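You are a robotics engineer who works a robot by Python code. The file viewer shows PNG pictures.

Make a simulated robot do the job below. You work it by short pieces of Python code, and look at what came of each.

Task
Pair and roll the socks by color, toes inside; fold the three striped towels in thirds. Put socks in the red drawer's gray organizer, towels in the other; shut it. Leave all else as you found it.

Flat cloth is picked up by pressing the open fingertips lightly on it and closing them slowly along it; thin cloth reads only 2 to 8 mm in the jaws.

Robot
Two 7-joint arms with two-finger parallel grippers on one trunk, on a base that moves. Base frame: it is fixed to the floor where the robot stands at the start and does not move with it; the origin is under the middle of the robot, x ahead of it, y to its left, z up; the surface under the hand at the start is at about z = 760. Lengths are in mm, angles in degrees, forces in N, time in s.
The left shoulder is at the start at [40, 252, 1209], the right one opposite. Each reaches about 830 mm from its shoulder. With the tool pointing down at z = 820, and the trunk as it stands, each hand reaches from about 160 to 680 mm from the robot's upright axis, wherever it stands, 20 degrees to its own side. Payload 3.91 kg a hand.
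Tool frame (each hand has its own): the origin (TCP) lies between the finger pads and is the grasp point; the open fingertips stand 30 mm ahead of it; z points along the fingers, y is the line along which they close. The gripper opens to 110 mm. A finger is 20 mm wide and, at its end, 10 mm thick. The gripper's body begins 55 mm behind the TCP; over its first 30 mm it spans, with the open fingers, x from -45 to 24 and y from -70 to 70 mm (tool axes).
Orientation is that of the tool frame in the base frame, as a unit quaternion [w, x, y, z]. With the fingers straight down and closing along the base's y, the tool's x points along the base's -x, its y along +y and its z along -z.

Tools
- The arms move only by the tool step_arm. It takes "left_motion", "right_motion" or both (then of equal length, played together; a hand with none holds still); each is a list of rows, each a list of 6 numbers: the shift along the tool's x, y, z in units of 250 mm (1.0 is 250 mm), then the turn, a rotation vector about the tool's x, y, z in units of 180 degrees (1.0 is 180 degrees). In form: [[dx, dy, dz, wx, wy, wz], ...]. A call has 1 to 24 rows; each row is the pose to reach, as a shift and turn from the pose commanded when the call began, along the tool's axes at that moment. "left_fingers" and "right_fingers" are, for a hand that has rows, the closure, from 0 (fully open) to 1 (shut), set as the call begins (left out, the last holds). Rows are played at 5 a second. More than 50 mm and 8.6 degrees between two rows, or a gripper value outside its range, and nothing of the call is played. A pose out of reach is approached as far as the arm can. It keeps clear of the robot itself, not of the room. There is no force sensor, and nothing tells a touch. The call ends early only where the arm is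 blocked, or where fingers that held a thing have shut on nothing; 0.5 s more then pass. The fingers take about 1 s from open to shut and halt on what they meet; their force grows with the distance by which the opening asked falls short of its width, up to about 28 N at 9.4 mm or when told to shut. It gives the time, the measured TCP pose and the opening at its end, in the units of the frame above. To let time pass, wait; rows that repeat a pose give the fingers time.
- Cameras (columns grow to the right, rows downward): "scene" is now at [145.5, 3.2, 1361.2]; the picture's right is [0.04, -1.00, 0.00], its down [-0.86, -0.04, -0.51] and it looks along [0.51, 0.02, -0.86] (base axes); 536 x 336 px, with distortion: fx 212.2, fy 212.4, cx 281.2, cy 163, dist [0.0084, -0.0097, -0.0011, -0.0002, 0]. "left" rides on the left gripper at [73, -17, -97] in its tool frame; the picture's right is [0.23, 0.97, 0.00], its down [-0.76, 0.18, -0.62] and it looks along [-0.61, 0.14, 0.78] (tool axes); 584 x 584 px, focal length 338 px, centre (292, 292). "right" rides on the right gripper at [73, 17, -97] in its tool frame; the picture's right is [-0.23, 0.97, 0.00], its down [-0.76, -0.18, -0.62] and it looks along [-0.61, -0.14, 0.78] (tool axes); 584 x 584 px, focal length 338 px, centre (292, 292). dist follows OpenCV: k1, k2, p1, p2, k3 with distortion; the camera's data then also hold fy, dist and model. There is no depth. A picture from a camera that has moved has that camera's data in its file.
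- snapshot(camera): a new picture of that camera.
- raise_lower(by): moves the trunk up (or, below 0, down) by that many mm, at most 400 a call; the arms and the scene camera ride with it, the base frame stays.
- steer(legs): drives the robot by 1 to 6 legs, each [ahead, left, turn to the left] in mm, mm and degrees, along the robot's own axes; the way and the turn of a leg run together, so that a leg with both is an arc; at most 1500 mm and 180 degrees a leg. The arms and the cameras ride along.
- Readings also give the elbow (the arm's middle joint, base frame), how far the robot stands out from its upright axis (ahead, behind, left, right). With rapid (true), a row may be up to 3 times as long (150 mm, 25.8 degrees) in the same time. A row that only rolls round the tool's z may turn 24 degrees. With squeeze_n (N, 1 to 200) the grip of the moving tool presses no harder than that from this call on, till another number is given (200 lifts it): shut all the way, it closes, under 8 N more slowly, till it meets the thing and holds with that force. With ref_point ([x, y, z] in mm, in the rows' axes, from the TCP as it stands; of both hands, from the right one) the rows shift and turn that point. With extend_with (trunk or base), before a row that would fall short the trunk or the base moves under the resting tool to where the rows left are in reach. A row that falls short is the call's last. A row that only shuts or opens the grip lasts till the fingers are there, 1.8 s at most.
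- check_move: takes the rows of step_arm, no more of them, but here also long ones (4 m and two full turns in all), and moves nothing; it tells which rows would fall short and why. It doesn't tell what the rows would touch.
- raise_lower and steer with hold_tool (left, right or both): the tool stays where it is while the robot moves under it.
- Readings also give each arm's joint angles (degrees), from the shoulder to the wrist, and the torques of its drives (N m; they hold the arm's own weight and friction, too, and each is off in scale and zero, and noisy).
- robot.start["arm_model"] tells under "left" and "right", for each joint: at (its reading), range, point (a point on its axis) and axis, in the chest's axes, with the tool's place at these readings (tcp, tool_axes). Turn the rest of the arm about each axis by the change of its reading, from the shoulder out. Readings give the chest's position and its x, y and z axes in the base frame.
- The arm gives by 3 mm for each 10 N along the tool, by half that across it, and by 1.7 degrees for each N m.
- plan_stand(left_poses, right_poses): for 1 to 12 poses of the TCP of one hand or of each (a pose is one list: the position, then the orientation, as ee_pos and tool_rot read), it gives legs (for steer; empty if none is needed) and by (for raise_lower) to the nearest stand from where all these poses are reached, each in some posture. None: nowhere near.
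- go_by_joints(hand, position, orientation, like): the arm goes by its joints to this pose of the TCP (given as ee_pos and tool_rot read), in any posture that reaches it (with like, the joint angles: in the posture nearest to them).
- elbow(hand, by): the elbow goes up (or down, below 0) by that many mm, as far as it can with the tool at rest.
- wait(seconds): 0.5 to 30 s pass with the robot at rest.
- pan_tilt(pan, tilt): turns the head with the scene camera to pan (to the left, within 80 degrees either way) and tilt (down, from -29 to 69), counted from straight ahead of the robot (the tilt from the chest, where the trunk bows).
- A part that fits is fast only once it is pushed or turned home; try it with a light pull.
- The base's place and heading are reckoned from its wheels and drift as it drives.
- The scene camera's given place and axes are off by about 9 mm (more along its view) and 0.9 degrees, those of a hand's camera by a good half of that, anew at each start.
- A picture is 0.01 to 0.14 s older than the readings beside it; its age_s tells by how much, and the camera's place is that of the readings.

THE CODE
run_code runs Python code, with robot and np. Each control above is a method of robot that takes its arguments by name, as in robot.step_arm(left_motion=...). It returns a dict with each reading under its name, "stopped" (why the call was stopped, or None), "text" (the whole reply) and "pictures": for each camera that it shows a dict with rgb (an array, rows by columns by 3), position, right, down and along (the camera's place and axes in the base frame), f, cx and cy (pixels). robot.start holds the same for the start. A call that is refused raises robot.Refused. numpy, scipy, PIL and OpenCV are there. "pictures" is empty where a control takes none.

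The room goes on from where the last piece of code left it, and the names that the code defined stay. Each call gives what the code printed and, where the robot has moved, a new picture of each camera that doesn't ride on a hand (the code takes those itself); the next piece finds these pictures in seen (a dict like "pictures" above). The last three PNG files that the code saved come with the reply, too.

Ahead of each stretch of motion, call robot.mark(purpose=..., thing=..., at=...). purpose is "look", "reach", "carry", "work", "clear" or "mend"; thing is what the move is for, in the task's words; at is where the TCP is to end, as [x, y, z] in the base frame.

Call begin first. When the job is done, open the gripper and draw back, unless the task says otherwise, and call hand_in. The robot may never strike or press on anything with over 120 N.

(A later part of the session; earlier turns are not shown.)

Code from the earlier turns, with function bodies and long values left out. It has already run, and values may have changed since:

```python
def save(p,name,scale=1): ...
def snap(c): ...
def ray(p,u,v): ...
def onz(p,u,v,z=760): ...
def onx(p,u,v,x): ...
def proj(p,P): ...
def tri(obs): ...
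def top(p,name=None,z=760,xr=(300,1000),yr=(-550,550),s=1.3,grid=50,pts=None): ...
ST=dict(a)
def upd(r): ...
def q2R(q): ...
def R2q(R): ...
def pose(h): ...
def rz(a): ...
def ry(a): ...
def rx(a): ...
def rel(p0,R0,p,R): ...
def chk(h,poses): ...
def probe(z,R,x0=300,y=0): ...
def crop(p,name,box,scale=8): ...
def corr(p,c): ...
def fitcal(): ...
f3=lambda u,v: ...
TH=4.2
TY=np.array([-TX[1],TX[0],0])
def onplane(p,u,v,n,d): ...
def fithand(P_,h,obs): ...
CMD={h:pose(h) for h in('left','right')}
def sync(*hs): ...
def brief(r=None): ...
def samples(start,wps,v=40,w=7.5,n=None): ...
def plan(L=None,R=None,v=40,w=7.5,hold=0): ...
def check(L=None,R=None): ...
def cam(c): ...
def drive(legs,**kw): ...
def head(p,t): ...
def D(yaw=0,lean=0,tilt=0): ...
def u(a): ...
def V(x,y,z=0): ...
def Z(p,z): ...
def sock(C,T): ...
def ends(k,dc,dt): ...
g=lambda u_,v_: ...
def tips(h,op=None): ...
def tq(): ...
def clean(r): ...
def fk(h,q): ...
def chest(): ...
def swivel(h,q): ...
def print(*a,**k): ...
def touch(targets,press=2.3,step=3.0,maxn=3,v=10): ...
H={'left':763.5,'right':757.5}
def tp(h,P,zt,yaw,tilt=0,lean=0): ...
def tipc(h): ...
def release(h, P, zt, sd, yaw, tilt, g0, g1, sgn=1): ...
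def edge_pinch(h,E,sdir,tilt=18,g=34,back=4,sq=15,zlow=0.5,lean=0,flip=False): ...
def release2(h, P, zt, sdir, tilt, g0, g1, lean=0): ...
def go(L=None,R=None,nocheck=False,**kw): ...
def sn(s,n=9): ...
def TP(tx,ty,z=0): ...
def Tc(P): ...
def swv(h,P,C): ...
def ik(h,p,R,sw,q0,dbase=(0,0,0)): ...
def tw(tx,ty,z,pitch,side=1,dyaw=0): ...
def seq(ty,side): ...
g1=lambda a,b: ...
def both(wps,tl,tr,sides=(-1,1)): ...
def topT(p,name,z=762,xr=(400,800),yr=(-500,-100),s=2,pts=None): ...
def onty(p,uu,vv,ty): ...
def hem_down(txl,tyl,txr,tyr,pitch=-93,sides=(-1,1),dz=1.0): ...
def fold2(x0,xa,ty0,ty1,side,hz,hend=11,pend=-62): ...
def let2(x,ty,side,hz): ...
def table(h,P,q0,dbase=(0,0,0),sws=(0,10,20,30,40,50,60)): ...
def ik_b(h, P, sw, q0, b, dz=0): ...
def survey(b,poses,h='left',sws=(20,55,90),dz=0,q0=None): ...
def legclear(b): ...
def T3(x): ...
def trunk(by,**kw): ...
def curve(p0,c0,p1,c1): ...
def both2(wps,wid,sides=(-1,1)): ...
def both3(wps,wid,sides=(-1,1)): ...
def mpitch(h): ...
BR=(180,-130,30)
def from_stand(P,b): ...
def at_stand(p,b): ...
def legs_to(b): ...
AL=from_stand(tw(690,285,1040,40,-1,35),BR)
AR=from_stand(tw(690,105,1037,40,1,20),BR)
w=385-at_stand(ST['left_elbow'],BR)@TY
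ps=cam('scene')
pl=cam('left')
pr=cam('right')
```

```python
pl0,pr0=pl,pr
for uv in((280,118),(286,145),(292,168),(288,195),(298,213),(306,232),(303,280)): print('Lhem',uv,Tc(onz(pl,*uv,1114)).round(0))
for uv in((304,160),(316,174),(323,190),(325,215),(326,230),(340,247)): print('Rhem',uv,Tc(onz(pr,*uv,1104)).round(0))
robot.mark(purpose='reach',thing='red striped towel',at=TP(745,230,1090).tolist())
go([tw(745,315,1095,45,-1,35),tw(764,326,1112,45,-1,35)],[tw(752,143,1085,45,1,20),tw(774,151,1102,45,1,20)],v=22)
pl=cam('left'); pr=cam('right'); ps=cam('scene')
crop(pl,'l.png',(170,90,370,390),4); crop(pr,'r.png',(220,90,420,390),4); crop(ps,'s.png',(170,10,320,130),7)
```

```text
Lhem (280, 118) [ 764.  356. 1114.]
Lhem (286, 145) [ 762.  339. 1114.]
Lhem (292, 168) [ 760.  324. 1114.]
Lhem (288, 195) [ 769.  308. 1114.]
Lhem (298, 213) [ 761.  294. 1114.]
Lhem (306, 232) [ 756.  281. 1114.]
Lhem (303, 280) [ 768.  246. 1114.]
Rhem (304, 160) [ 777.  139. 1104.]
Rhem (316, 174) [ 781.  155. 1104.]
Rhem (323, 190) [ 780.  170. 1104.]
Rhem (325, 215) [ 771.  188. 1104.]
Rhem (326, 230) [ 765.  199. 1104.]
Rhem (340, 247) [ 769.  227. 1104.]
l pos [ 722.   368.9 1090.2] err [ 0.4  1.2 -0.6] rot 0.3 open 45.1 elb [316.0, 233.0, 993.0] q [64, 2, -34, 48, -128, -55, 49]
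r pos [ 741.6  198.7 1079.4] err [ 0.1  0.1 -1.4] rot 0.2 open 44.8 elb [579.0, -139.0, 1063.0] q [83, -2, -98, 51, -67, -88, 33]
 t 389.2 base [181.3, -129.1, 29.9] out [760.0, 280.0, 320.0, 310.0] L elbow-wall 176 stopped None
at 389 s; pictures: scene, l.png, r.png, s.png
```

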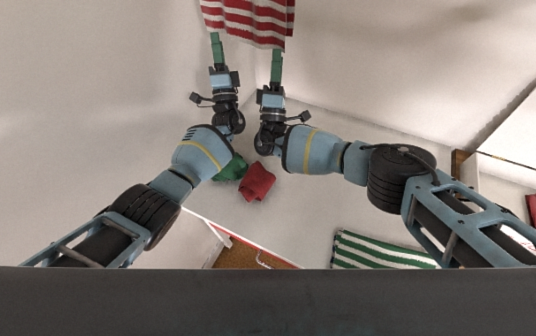

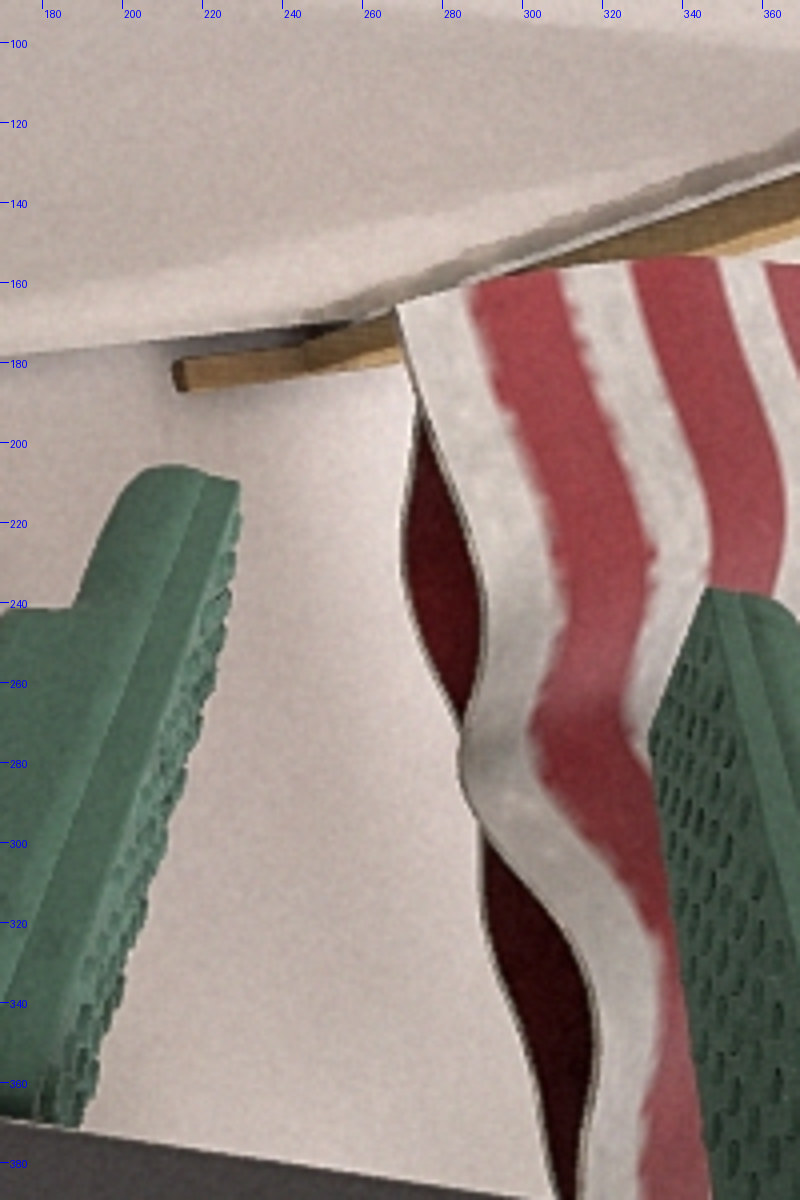

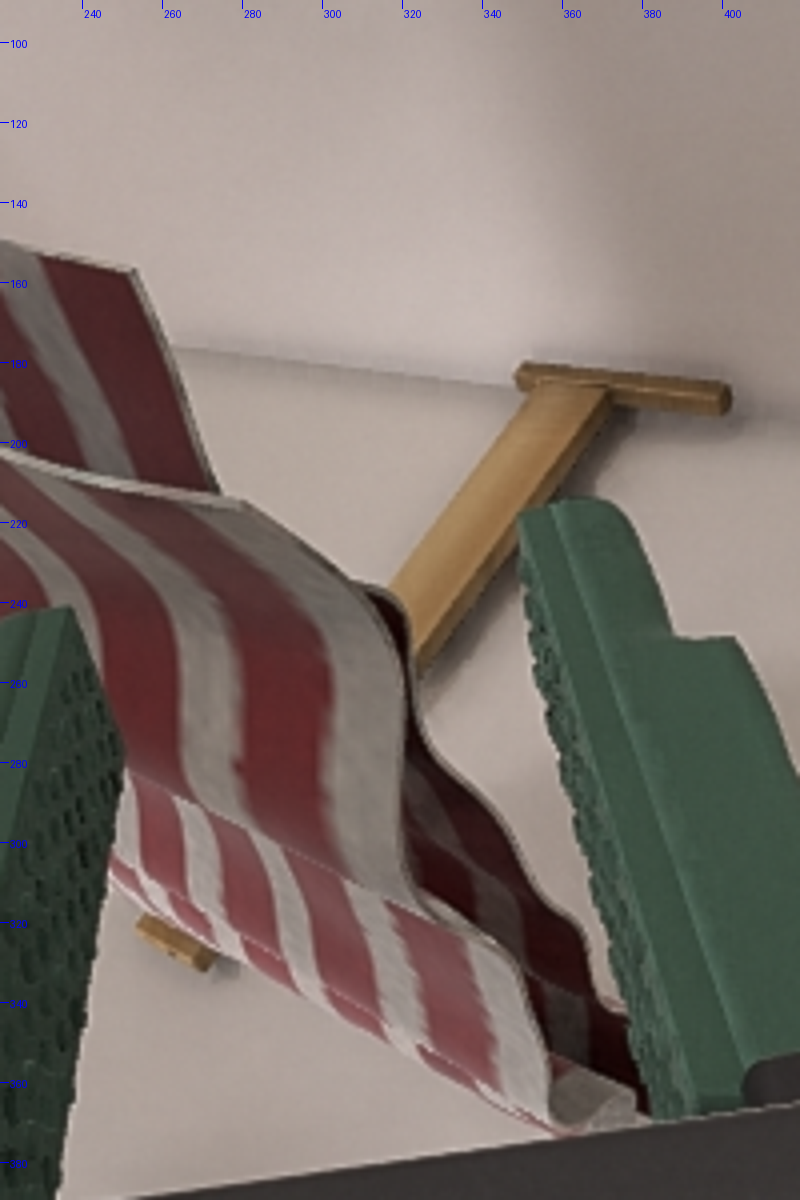

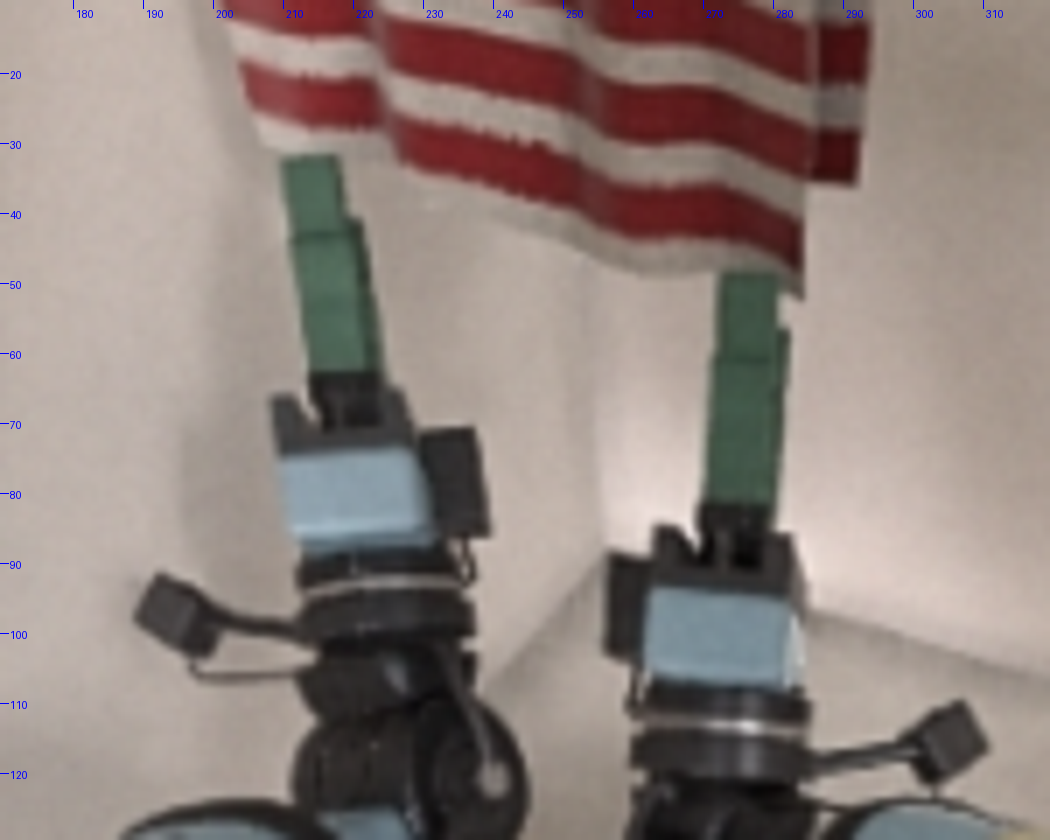

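```python
for nm,o in dict(FL=[(pl0,280,117.5),(pl,268.5,166)],FL3=[(pl0,280,117.5),(pl,268.5,166),(ps,206.5,30.5)],Lwave=[(pl0,292,168),(pl,291,243)],FR=[(pr0,304,159.5),(pr,281,215)],FR3=[(pr0,304,159.5),(pr,281,215),(ps,284,52.3)],BR=[(pr0,282,129.5),(pr,253.5,156.5)]).items():
    P,e=tri(o); print(nm,Tc(P).round(1),e)
for h,p in(('left',pl),('right',pr)):
    pp,R=pose(h)
    for s in(-1,1):
        for a in(10,-10):
            q=pp+R.apply((a,s*22.5,30)); print(h,s,a,Tc(q).round(1),proj(p,q).round(1))
print('R front'); curve(pr0,[(304,160),(316,174),(323,190),(325,215),(326,230)],pr,[(295,225),(308,236),(318,252),(321,275)])
print('L back'); curve(pl0,[(285,139),(282,152),(281,165),(283,178),(288,190)],pl,[(271,212),(270,230),(275,250)])
```

```text
FL [ 769.7  358.5 1117.8] [1.2, 1.2]
FL3 [ 767.4  356.9 1114.8] [2.1, 1.1, 2.2]
Lwave [ 770.4  325.7 1122.1] [1.1, 1.1]
FR [ 781.6  142.8 1109.8] [0.5, 0.5]
FR3 [ 777.3  136.4 1103. ] [2.1, 0.6, 1.8]
BR [ 802.6  133.4 1140.5] [0.9, 0.9]
left -1 10 [ 771.7  344.6 1095.3] [232.3 208. ]
left -1 -10 [ 783.2  328.3 1095.4] [226.1 251.9]
left 1 10 [ 745.7  326.4 1127.3] [345.2 233.1]
left 1 -10 [ 757.2  310.1 1127.3] [329.9 272.9]
right -1 10 [ 762.6  136.4 1116.5] [236.9 237. ]
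right -1 -10 [ 755.8  155.2 1116.5] [251.6 275.6]
right 1 10 [ 792.5  147.2 1084.6] [346.8 213.7]
right 1 -10 [ 785.6  166.  1084.6] [352.8 256.1]
R front
   (295, 225) [ 785.  153. 1111.] [0.1, 0.1]
   (308, 236) [ 788.  165. 1112.] [0.0, 0.0]
   (318, 252) [ 789.  178. 1113.] [0.0, 0.0]
   (321, 275) [ 782.  191. 1113.] [0.0, 0.0]
L back
   (271, 212) [ 822.  340. 1159.] [0.0, 0.0]
   (270, 230) [ 821.  330. 1156.] [1.1, 1.1]
   (275, 250) [ 788.  322. 1128.] [1.0, 1.0]
at 389 s; pictures: none, as the robot has not moved
```

```python
robot.mark(purpose='reach',thing='red striped towel',at=TP(758,235,1112).tolist())
go([tw(770,327,1117,45,-1,35),tw(771,327,1134,45,-1,35),tw(773,328,1138,45,-1,35)],[tw(781,158,1107,45,1,20),tw(781.5,158,1124,45,1,20),tw(782,158,1130,45,1,20)],v=8,quiet=True)
pl1=cam('left'); pr1=cam('right')
go([CMD['left']],[CMD['right']],lf=0,rf=0,squeeze_n=24,hold=1)
pl=cam('left'); pr=cam('right'); ps=cam('scene')
crop(pl,'l.png',(170,110,410,370),3); crop(pr,'r.png',(180,110,420,370),3); crop(ps,'s.png',(170,0,320,100),7)
```

```text
l pos [ 731.3  372.  1115.9] err [ 0.8  1.7 -0.9] rot 0.3 open 1.9 elb [324.1, 236.0, 1003.2] q [66, 2, -33, 49, -126, -52, 47]
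r pos [ 748.8  206.5 1108.2] err [-0.2  0.3 -0.6] rot 0.2 open 2.0 elb [587.0, -136.0, 1080.0] q [86, -2, -98, 52, -64, -86, 32]
 t 392.8 base [181.3, -129.1, 29.9] out [760.0, 280.0, 320.0, 310.0] L elbow-wall 173 stopped None
at 393 s; pictures: scene, l.png, r.png, s.png
```

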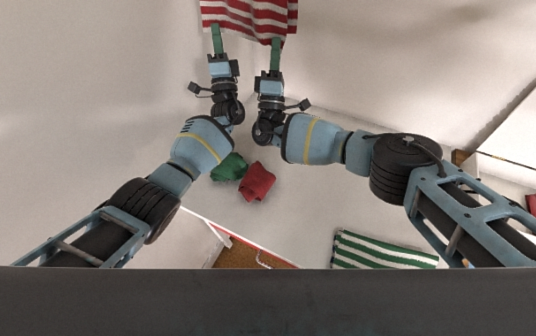

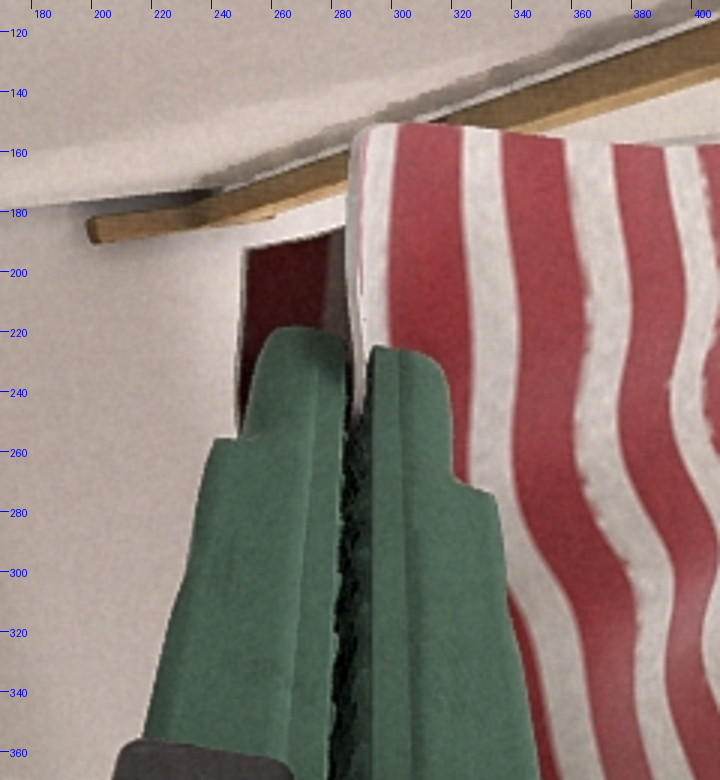

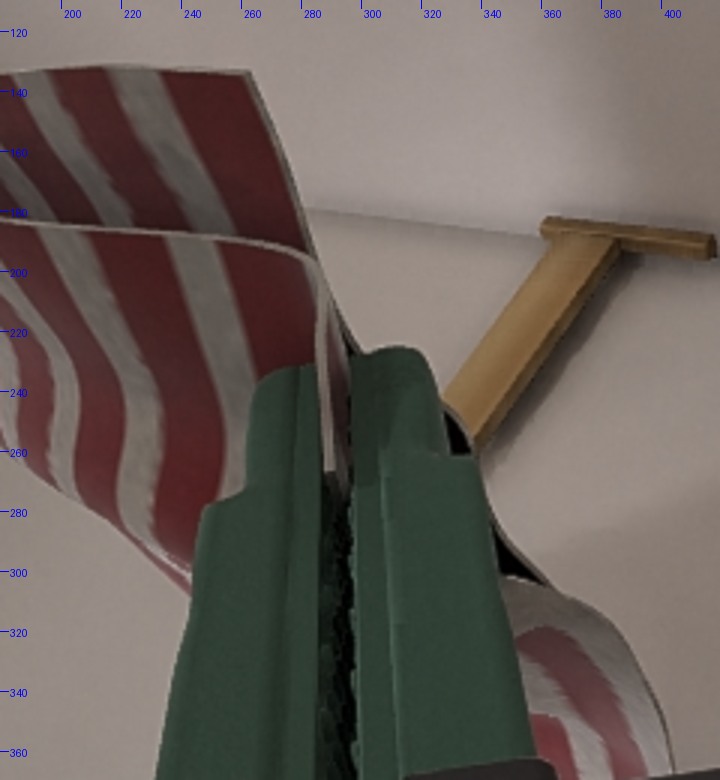

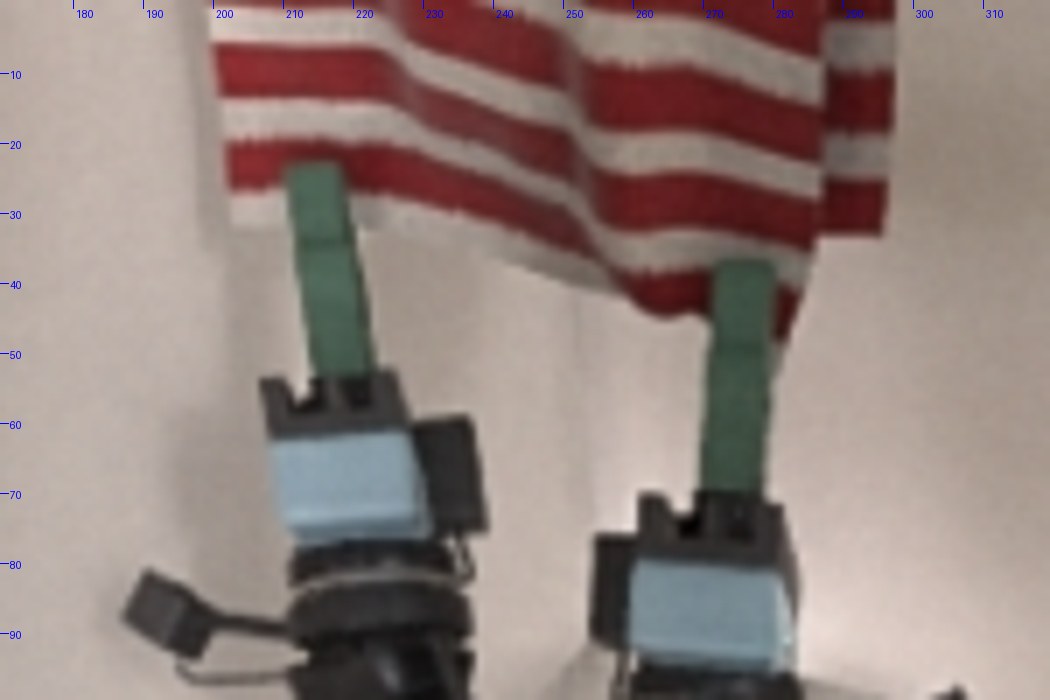

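```python
robot.mark(purpose='carry',thing='red striped towel',at=TP(680,95,1695).tolist())
go([tw(735,300,1180,43,-1,32),tw(682,245,1310,40,-1,25)],[tw(745,120,1168,43,1,20),tw(705,58,1295,40,1,18)],v=25,squeeze_n=28)
pl=cam('left'); pr=cam('right'); save(pl,'l.png',1.3); save(pr,'r.png',1.3)
```

```text
l pos [ 642.4  284.5 1290.2] err [ 0.2  1.4 -0.5] rot 0.2 open 1.9 elb [291.1, 203.0, 956.2] q [54, -2, -20, 105, -61, -22, -33]
r pos [ 678.1  101.6 1274.7] err [ 0.5  0.8 -1. ] rot 0.3 open 2.0 elb [661.0, -239.0, 1149.0] q [98, 20, -88, 108, -50, -93, -5]
 t 395.9 base [181.3, -129.1, 29.9] out [640.0, 280.0, 310.0, 390.0] L elbow-wall 204 stopped None
at 396 s; pictures: scene, l.png, r.png
```

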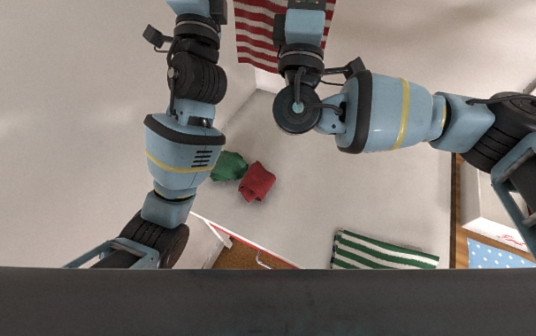

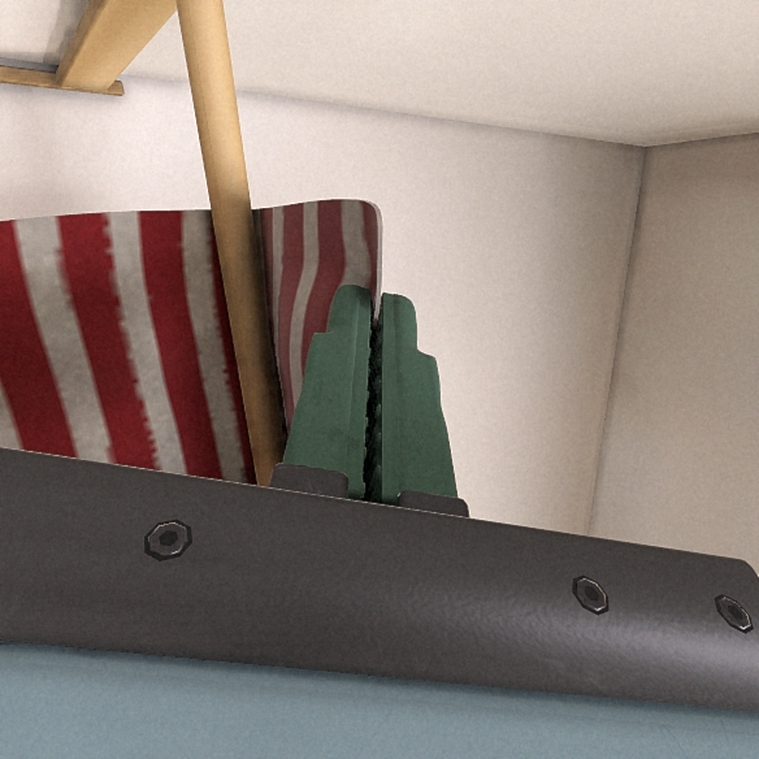

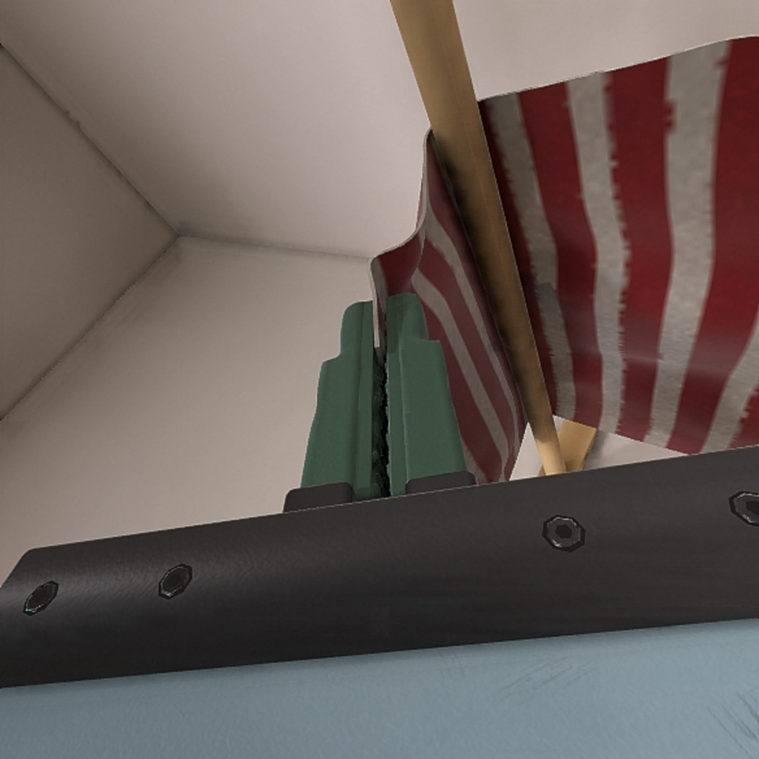

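```python
def lw(O,psi,a,b,z,pitch,side):
    R=D(psi+90*side,0,-side*(90+pitch)); P=Z(np.array(O,float)+a*u(psi)+b*u(psi+90),z)
    return (P-30*R.apply([0,0,1]),R)
def lboth(O,psi,wps,wid):
    return [lw(O,psi,a,c+wid/2,z+2.5+d/2,p,-1) for a,c,z,p,d in wps],[lw(O,psi,a,c-wid/2,z-2.5-d/2,p,1) for a,c,z,p,d in wps]
b0=ST['robot x, y, heading']; O0=V(b0[0],b0[1],0)
L2,R2=lboth(O0,b0[2]+2,[(560,-20,1460,15,12),(560,-20,1225,-15,12)],190)
L=[tw(672,205,1510,40,-1,22),tw(680,190,1728,35,-1,20)]+L2
R=[tw(702,18,1495,40,1,18),tw(718,5,1712,35,1,18)]+R2
print([Tc(p[0]+30*p[1].apply([0,0,1])).round(0) for p in L2+R2])
print(check(L,R))
```

```text
[array([ 632.,  185., 1468.]), array([ 632.,  185., 1234.]), array([ 721.,   16., 1452.]), array([ 721.,   16., 1216.])]
every row is in reach
at 397 s; pictures: scene
```

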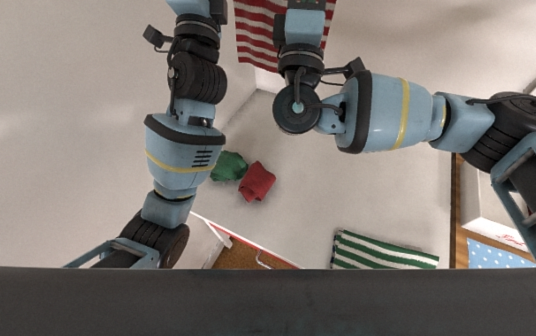

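```python
L2,R2=lboth(O0,b0[2]+2,[(560,-25,1470,22,12),(565,-25,1250,6,12)],190)
L=[tw(672,205,1510,40,-1,22),tw(680,190,1728,35,-1,20)]+L2
R=[tw(702,18,1495,40,1,18),tw(718,5,1712,35,1,18)]+R2
go(L,R,v=36,w=7)
BL=(125,-260,8)
robot.mark(purpose='carry',thing='red striped towel',at=[660,-205,1245])
drive(legs_to(BL))
ps=cam('scene'); pl=cam('left'); pr=cam('right')
save(ps,'s.png',2); topT(ps,'t.png',z=776,xr=(380,800),yr=(-480,-60),s=2)
```

```text
l pos [ 599.6  213.8 1255.7] err [1.  0.7 0.3] rot 0.2 open 1.9 elb [304.8, 252.0, 994.2] q [64, 6, -40, 125, -28, -83, -54]
r pos [ 698.9   52.9 1237.6] err [-0.2  1.1 -0.8] rot 0.4 open 2.0 elb [672.9, -315.9, 1152.1] q [96, 33, -75, 127, -9, -89, -13]
 t 403.4 base [181.3, -129.1, 29.9] out [570.0, 280.0, 340.0, 480.0] L elbow-wall 156 stopped None
l pos [ 642.3 -108.1 1255.9] err [0. 0. 0.] rot 0.0 open 1.9 elb [387.1, 42.6, 994.0] q [64, 6, -40, 125, -28, -83, -54]
r pos [ 670.7 -295.1 1237.8] err [0. 0. 0.] rot 0.0 open 2.0 elb [502.0, -623.9, 1150.9] q [96, 33, -75, 127, -10, -89, -13]
 t 405.4 base [123.8, -255.1, 7.1] out [570.0, 280.0, 340.0, 480.0] L elbow-wall 371 stopped None
at 406 s; pictures: scene, s.png, t.png
```

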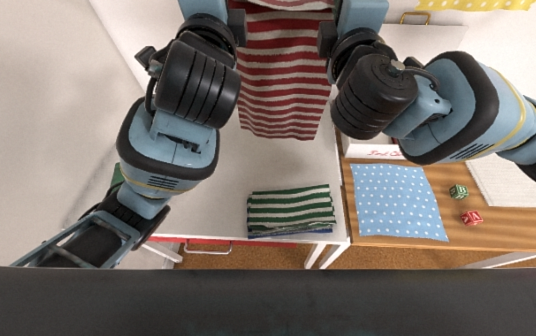

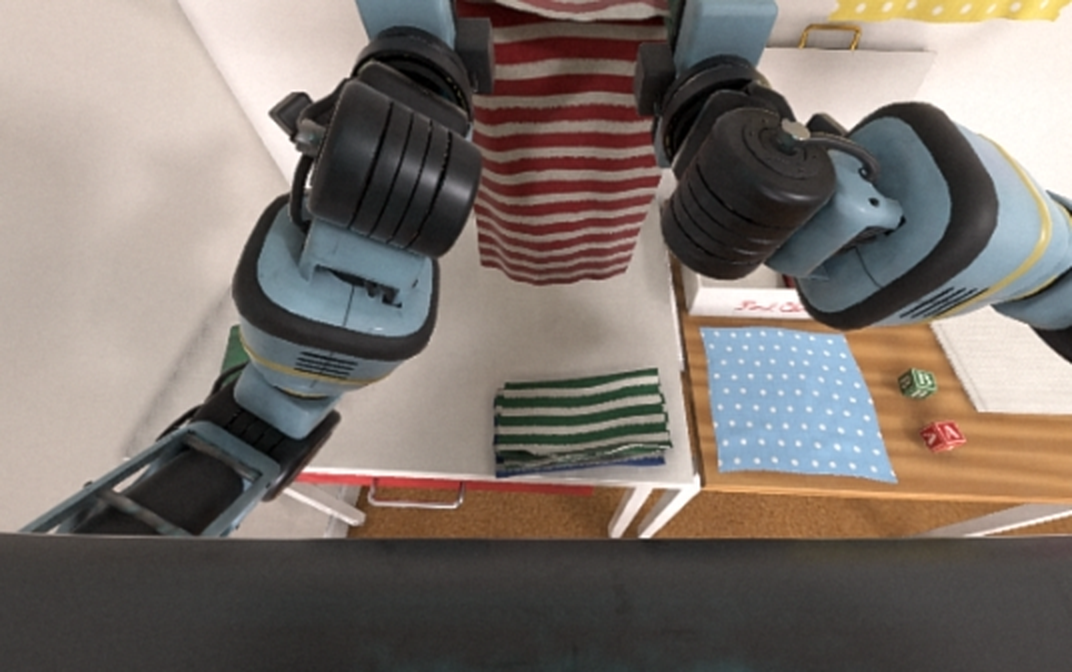

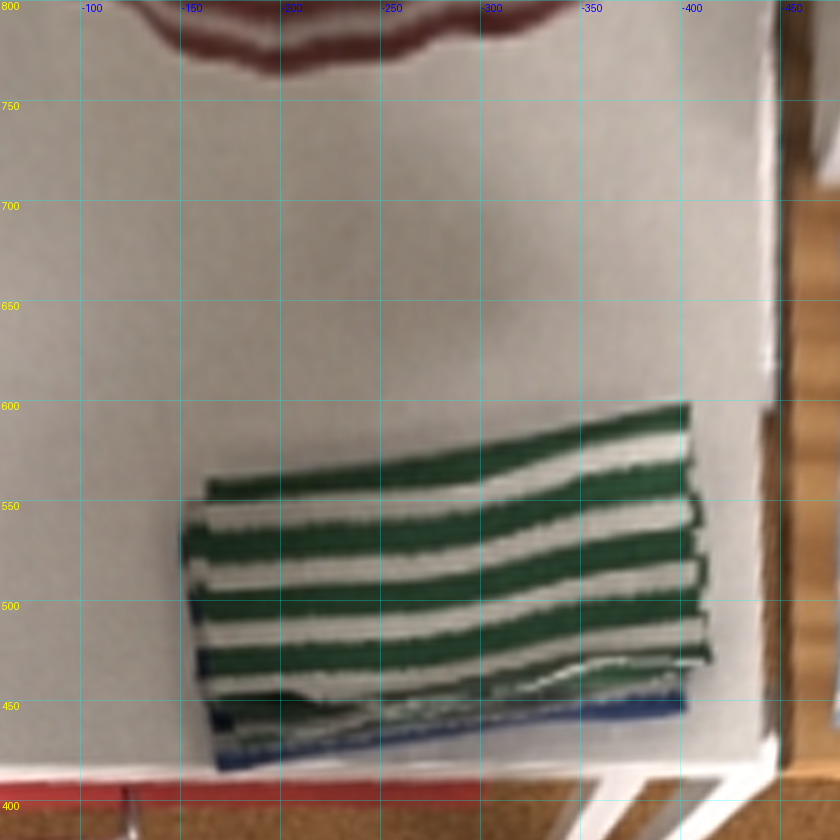

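```python
OL=TP(505,-283,0); PSI=TH+7
def Lc(P): d=np.array(P)-OL; return np.array([d@u(PSI),d@u(PSI+90),P[2]]).round(1)
print([Lc(onz(ps,*uv,850)) for uv in((240,132.5),(275,142),(313,136))], Lc(tipc('left')+V(0,0,H['left'])),Lc(tipc('right')+V(0,0,H['right'])))
robot.mark(purpose='carry',thing='red striped towel',at=(OL+170*u(PSI)+V(0,0,1192)).tolist())
L,R=lboth(OL,PSI,[(197,0,1180,-24,12)],190)
go(L,R,v=16,w=5,hold=2)
ps=cam('scene'); crop(ps,'s.png',(220,100,350,250),7)
pl=cam('left'); pr=cam('right'); save(pl,'l.png',1.3); save(pr,'r.png',1.3)
```

```text
[array([252. , 145.2, 850. ]), array([202.1,  30.9, 850. ]), array([218.9, -95.9, 850. ])] [ 172.1  110.3 1259.1] [ 163.7  -78.6 1240.9]
l pos [ 672.4 -117.3 1200.5] err [ 0.1  1.8 -0.2] rot 0.2 open 1.9 elb [410.2, -8.9, 1019.0] q [69, -4, -33, 114, -15, -104, -60]
r pos [ 709.6 -304.8 1183.9] err [0.4 0.7 0.2] rot 0.3 open 2.0 elb [503.2, -628.0, 1161.0] q [97, 33, -67, 117, 26, -87, -23]
 t 408.2 base [123.6, -255.3, 7.1] out [610.0, 280.0, 310.0, 480.0] L elbow-wall 424 stopped None
at 409 s; pictures: scene, s.png, l.png, r.png
```

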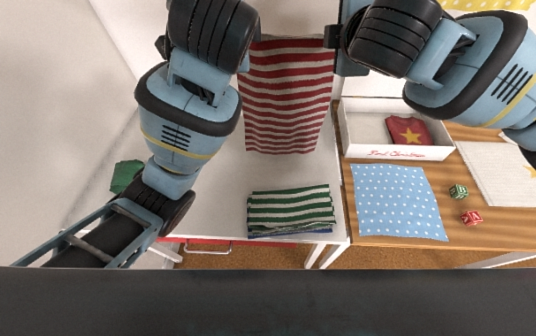

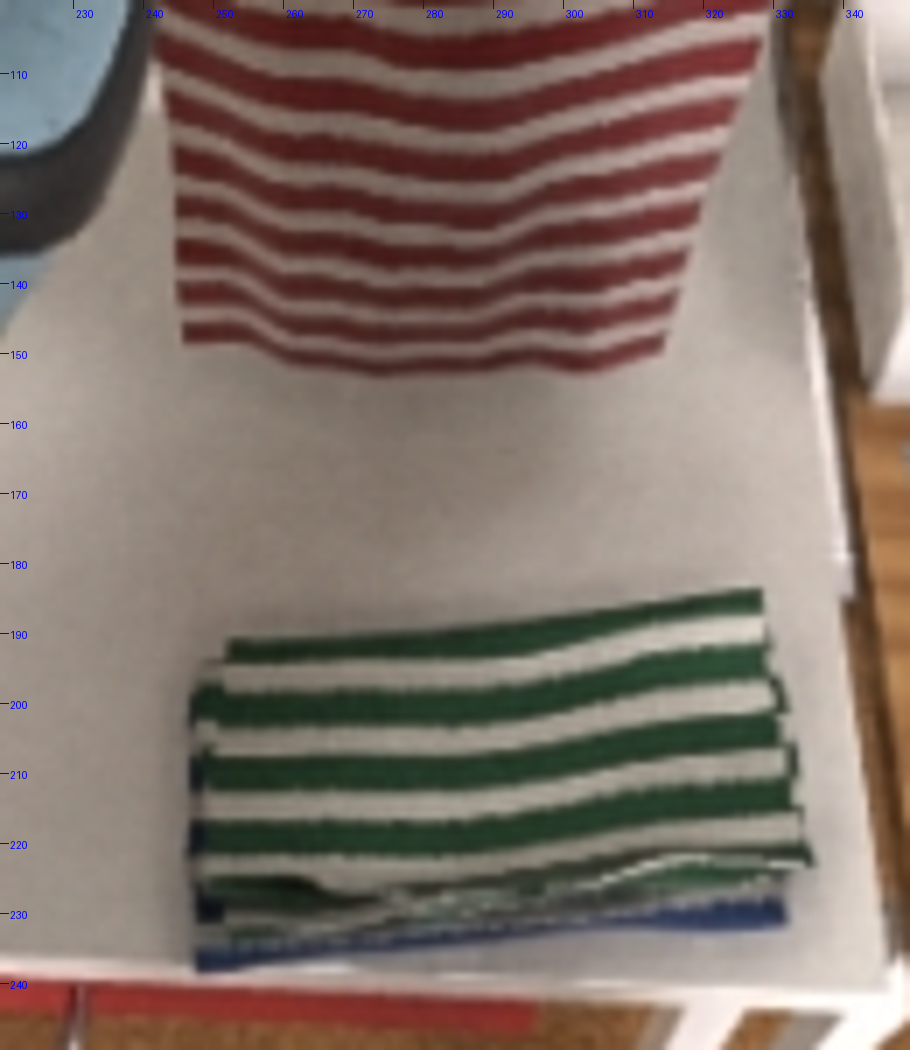

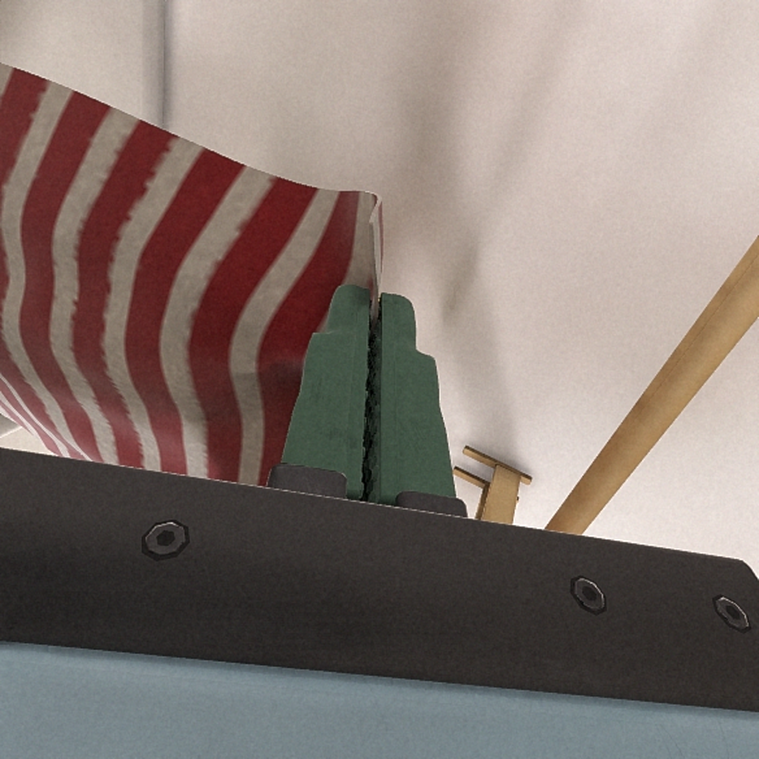

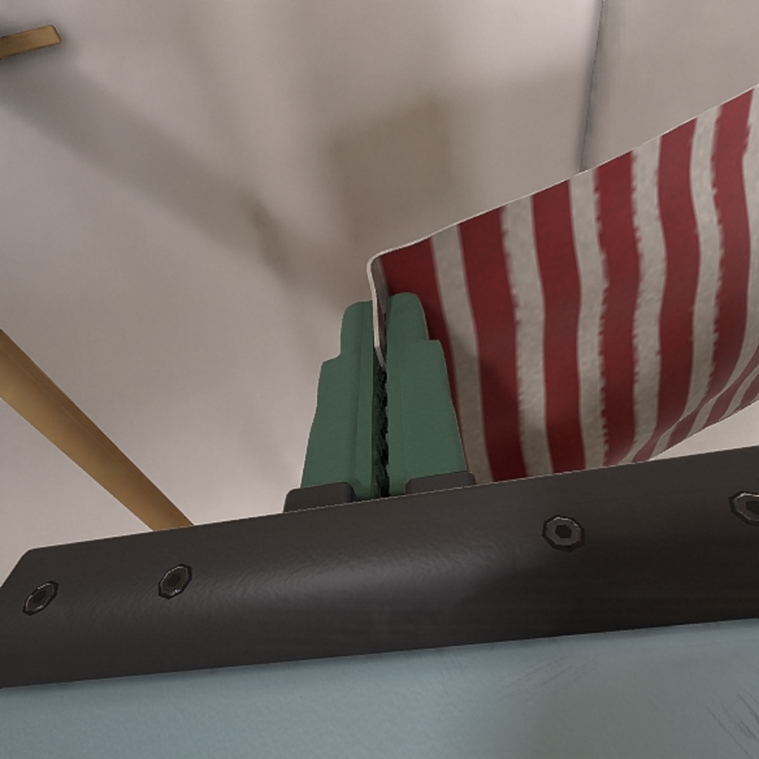

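```python
for z in(780,790): print([Lc(onz(ps,*uv,z)) for uv in((245.5,148.7),(262,151.5),(280,153),(302,153),(314.5,149.8))])
print('stack',[Lc(onz(ps,*uv,775)) for uv in((252,190.7),(328.5,183.5),(247.5,238),(332,231.5),(246.5,215),(333,207))])
crop(pl,'l.png',(240,130,340,270),8)
```

```text
[array([238.4, 136. , 780. ]), array([221.4,  77.4, 780. ]), array([210.1,  14.2, 780. ]), array([204.5, -63.3, 780. ]), array([ 215.5, -109.7,  780. ])]
[array([230.2, 134.4, 790. ]), array([213.5,  76.9, 790. ]), array([202.4,  14.7, 790. ]), array([196.8, -61.4, 790. ]), array([ 207.7, -107.1,  790. ])]
stack [array([ 70.8, 112.8, 775. ]), array([  78.7, -133.3,  775. ]), array([-74.6, 124.6, 775. ]), array([ -74.3, -111.9,  775. ]), array([ -8. , 128.6, 775. ]), array([  -2.1, -130.4,  775. ])]
at 409 s; pictures: l.png
```

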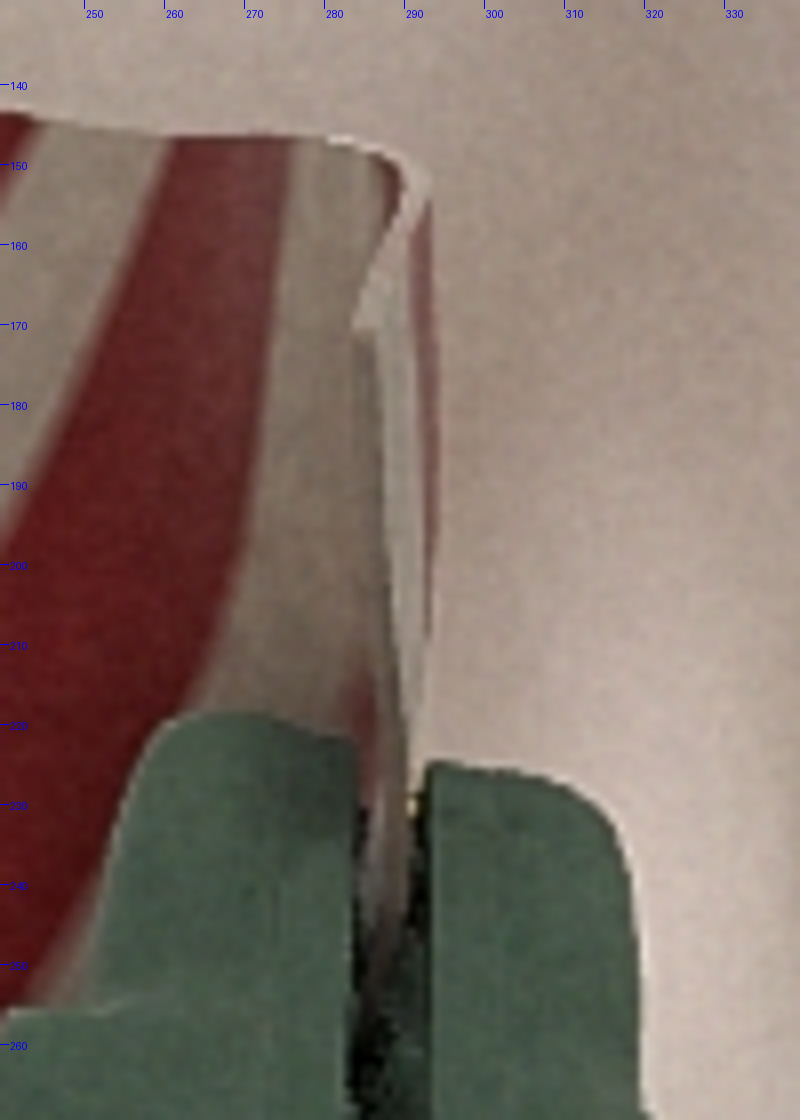

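```python
robot.mark(purpose='work',thing='red striped towel',at=(OL-82*u(PSI)+V(0,0,928)).tolist())
L,R=lboth(OL,PSI,[(193,-11,1162,-27,10),(158,-11,1126,-34,10),(45,-10,1013,-54,9),(-82,-9,897,-88,8)],190)
go(L,R,v=24,w=7)
pl=cam('left'); pr=cam('right'); ps=cam('scene')
def topL(p,name,z=764,ar=(-130,290),br=(-210,210),s=2):
    q=dict(p); Rz=rz(-PSI); q['position']=Rz.apply(np.array(p['position'])-OL)
    for k in('right','down','along'): q[k]=Rz.apply(np.array(p[k],float))
    return top(q,name,z=z,xr=ar,yr=br,s=s)
topL(ps,'t.png'); save(pl,'l.png',1.3); save(pr,'r.png',1.3)
```

```text
l pos [ 426.5 -175.3  933.3] err [ 0.3  1.7 -0.2] rot 0.3 open 1.9 elb [436.9, 128.9, 1155.1] q [100, 22, -99, 126, 75, -86, 20]
r pos [ 464.2 -362.4  920.6] err [1.1 1.  0.1] rot 0.1 open 2.0 elb [443.9, -666.1, 1053.9] q [72, 40, -72, 133, 63, -103, -9]
 t 415.4 base [123.6, -255.3, 7.1] out [420.0, 280.0, 410.0, 520.0] L elbow-wall 288 stopped None
at 415 s; pictures: scene, t.png, l.png, r.png
```

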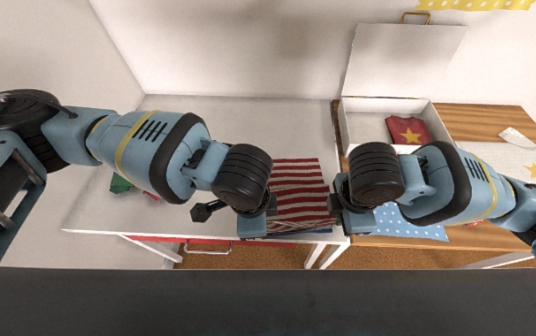

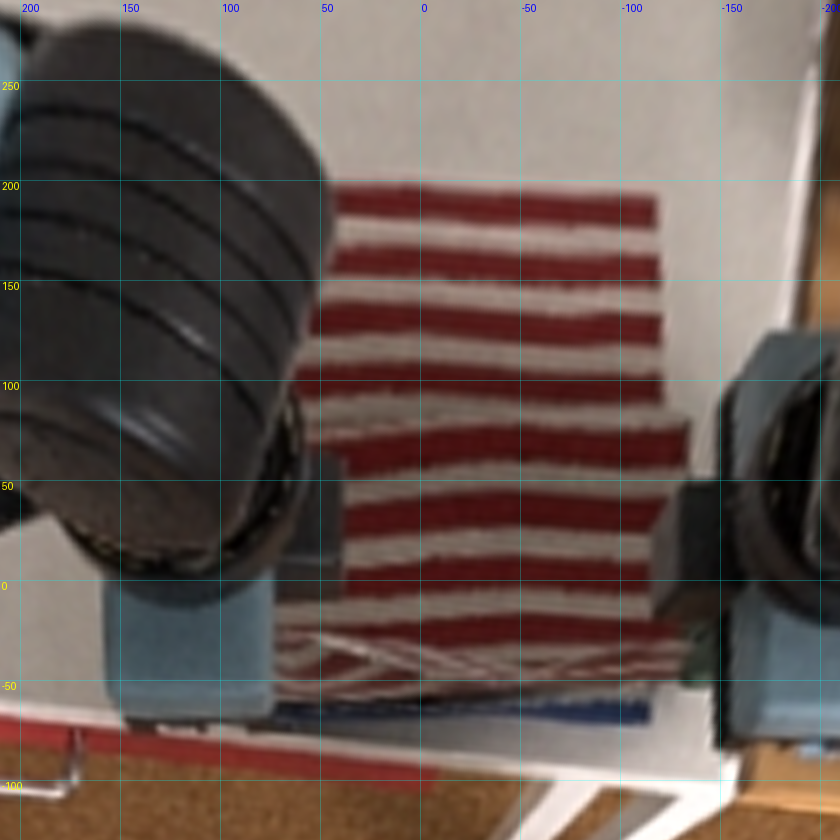

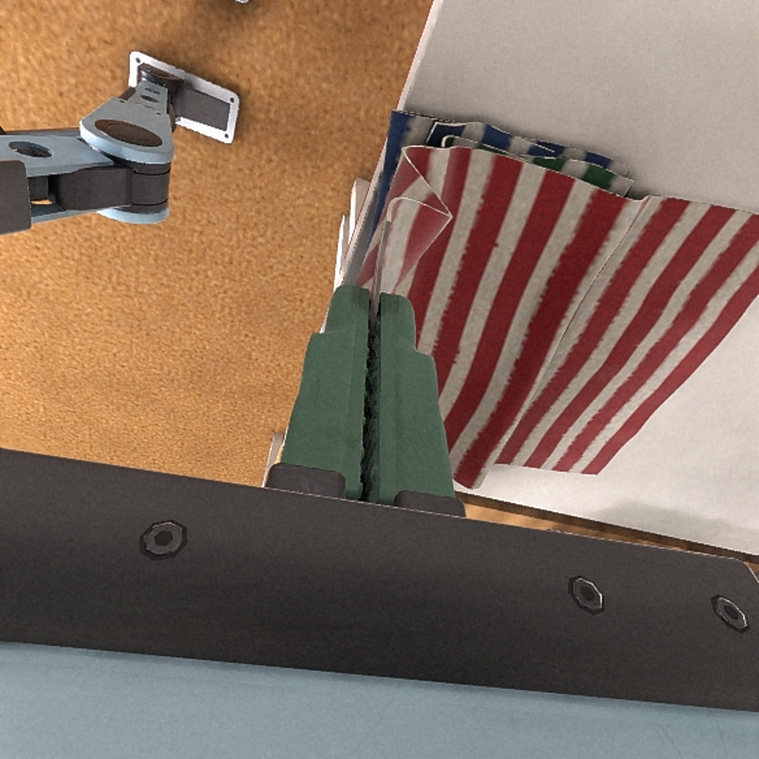

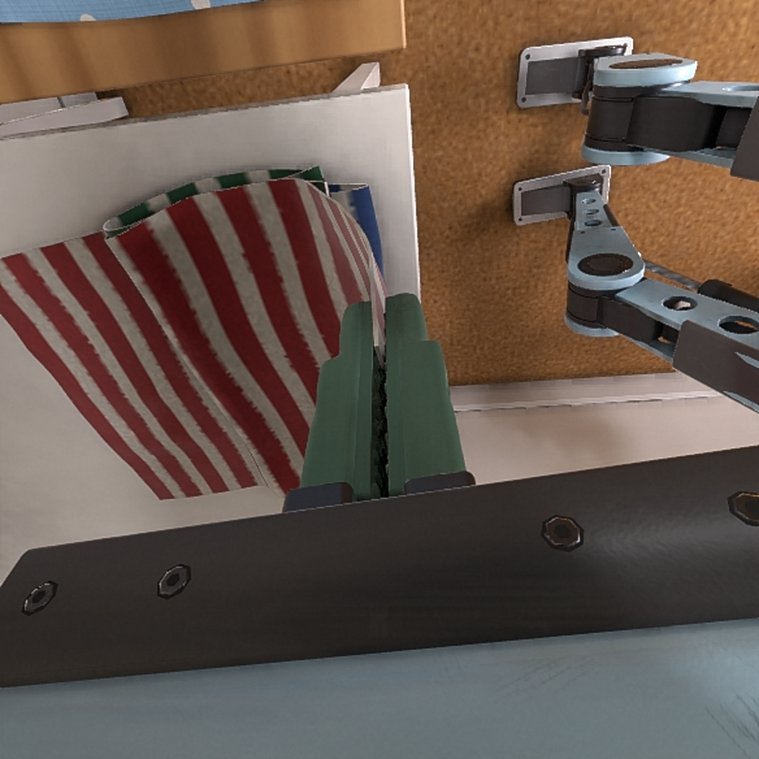

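```python
robot.mark(purpose='work',thing='red striped towel',at=(OL+40*u(PSI)+V(0,0,819)).tolist())
L=[lw(OL,PSI,a,86,z+2.5,p,-1) for a,z,p in((-70,892,-94),(-26,847,-106),(28,794,-120))]
R=[lw(OL,PSI,a,-104,z-2.5,p,1) for a,z,p in((-72,886,-94),(-30,844,-106),(22,793,-120))]
go(L,R,v=18,w=7)
pl=cam('left'); pr=cam('right'); ps=cam('scene')
topL(ps,'t.png',z=782); save(pl,'l.png',1.3); save(pr,'r.png',1.3)
```

```text
l pos [ 549.4 -151.2  822.2] err [-0.4  1.3 -0.3] rot 0.0 open 1.9 elb [434.0, 74.1, 1082.2] q [86, 12, -94, 66, 99, -89, -32]
r pos [ 581.1 -339.3  816.8] err [0.2 0.8 0.3] rot 0.2 open 2.0 elb [478.1, -553.0, 1035.9] q [75, 19, -74, 70, 80, -104, -45]
 t 418.0 base [123.6, -255.3, 7.1] out [600.0, 280.0, 360.0, 410.0] L elbow-wall 343 stopped None
at 418 s; pictures: scene, t.png, l.png, r.png
```

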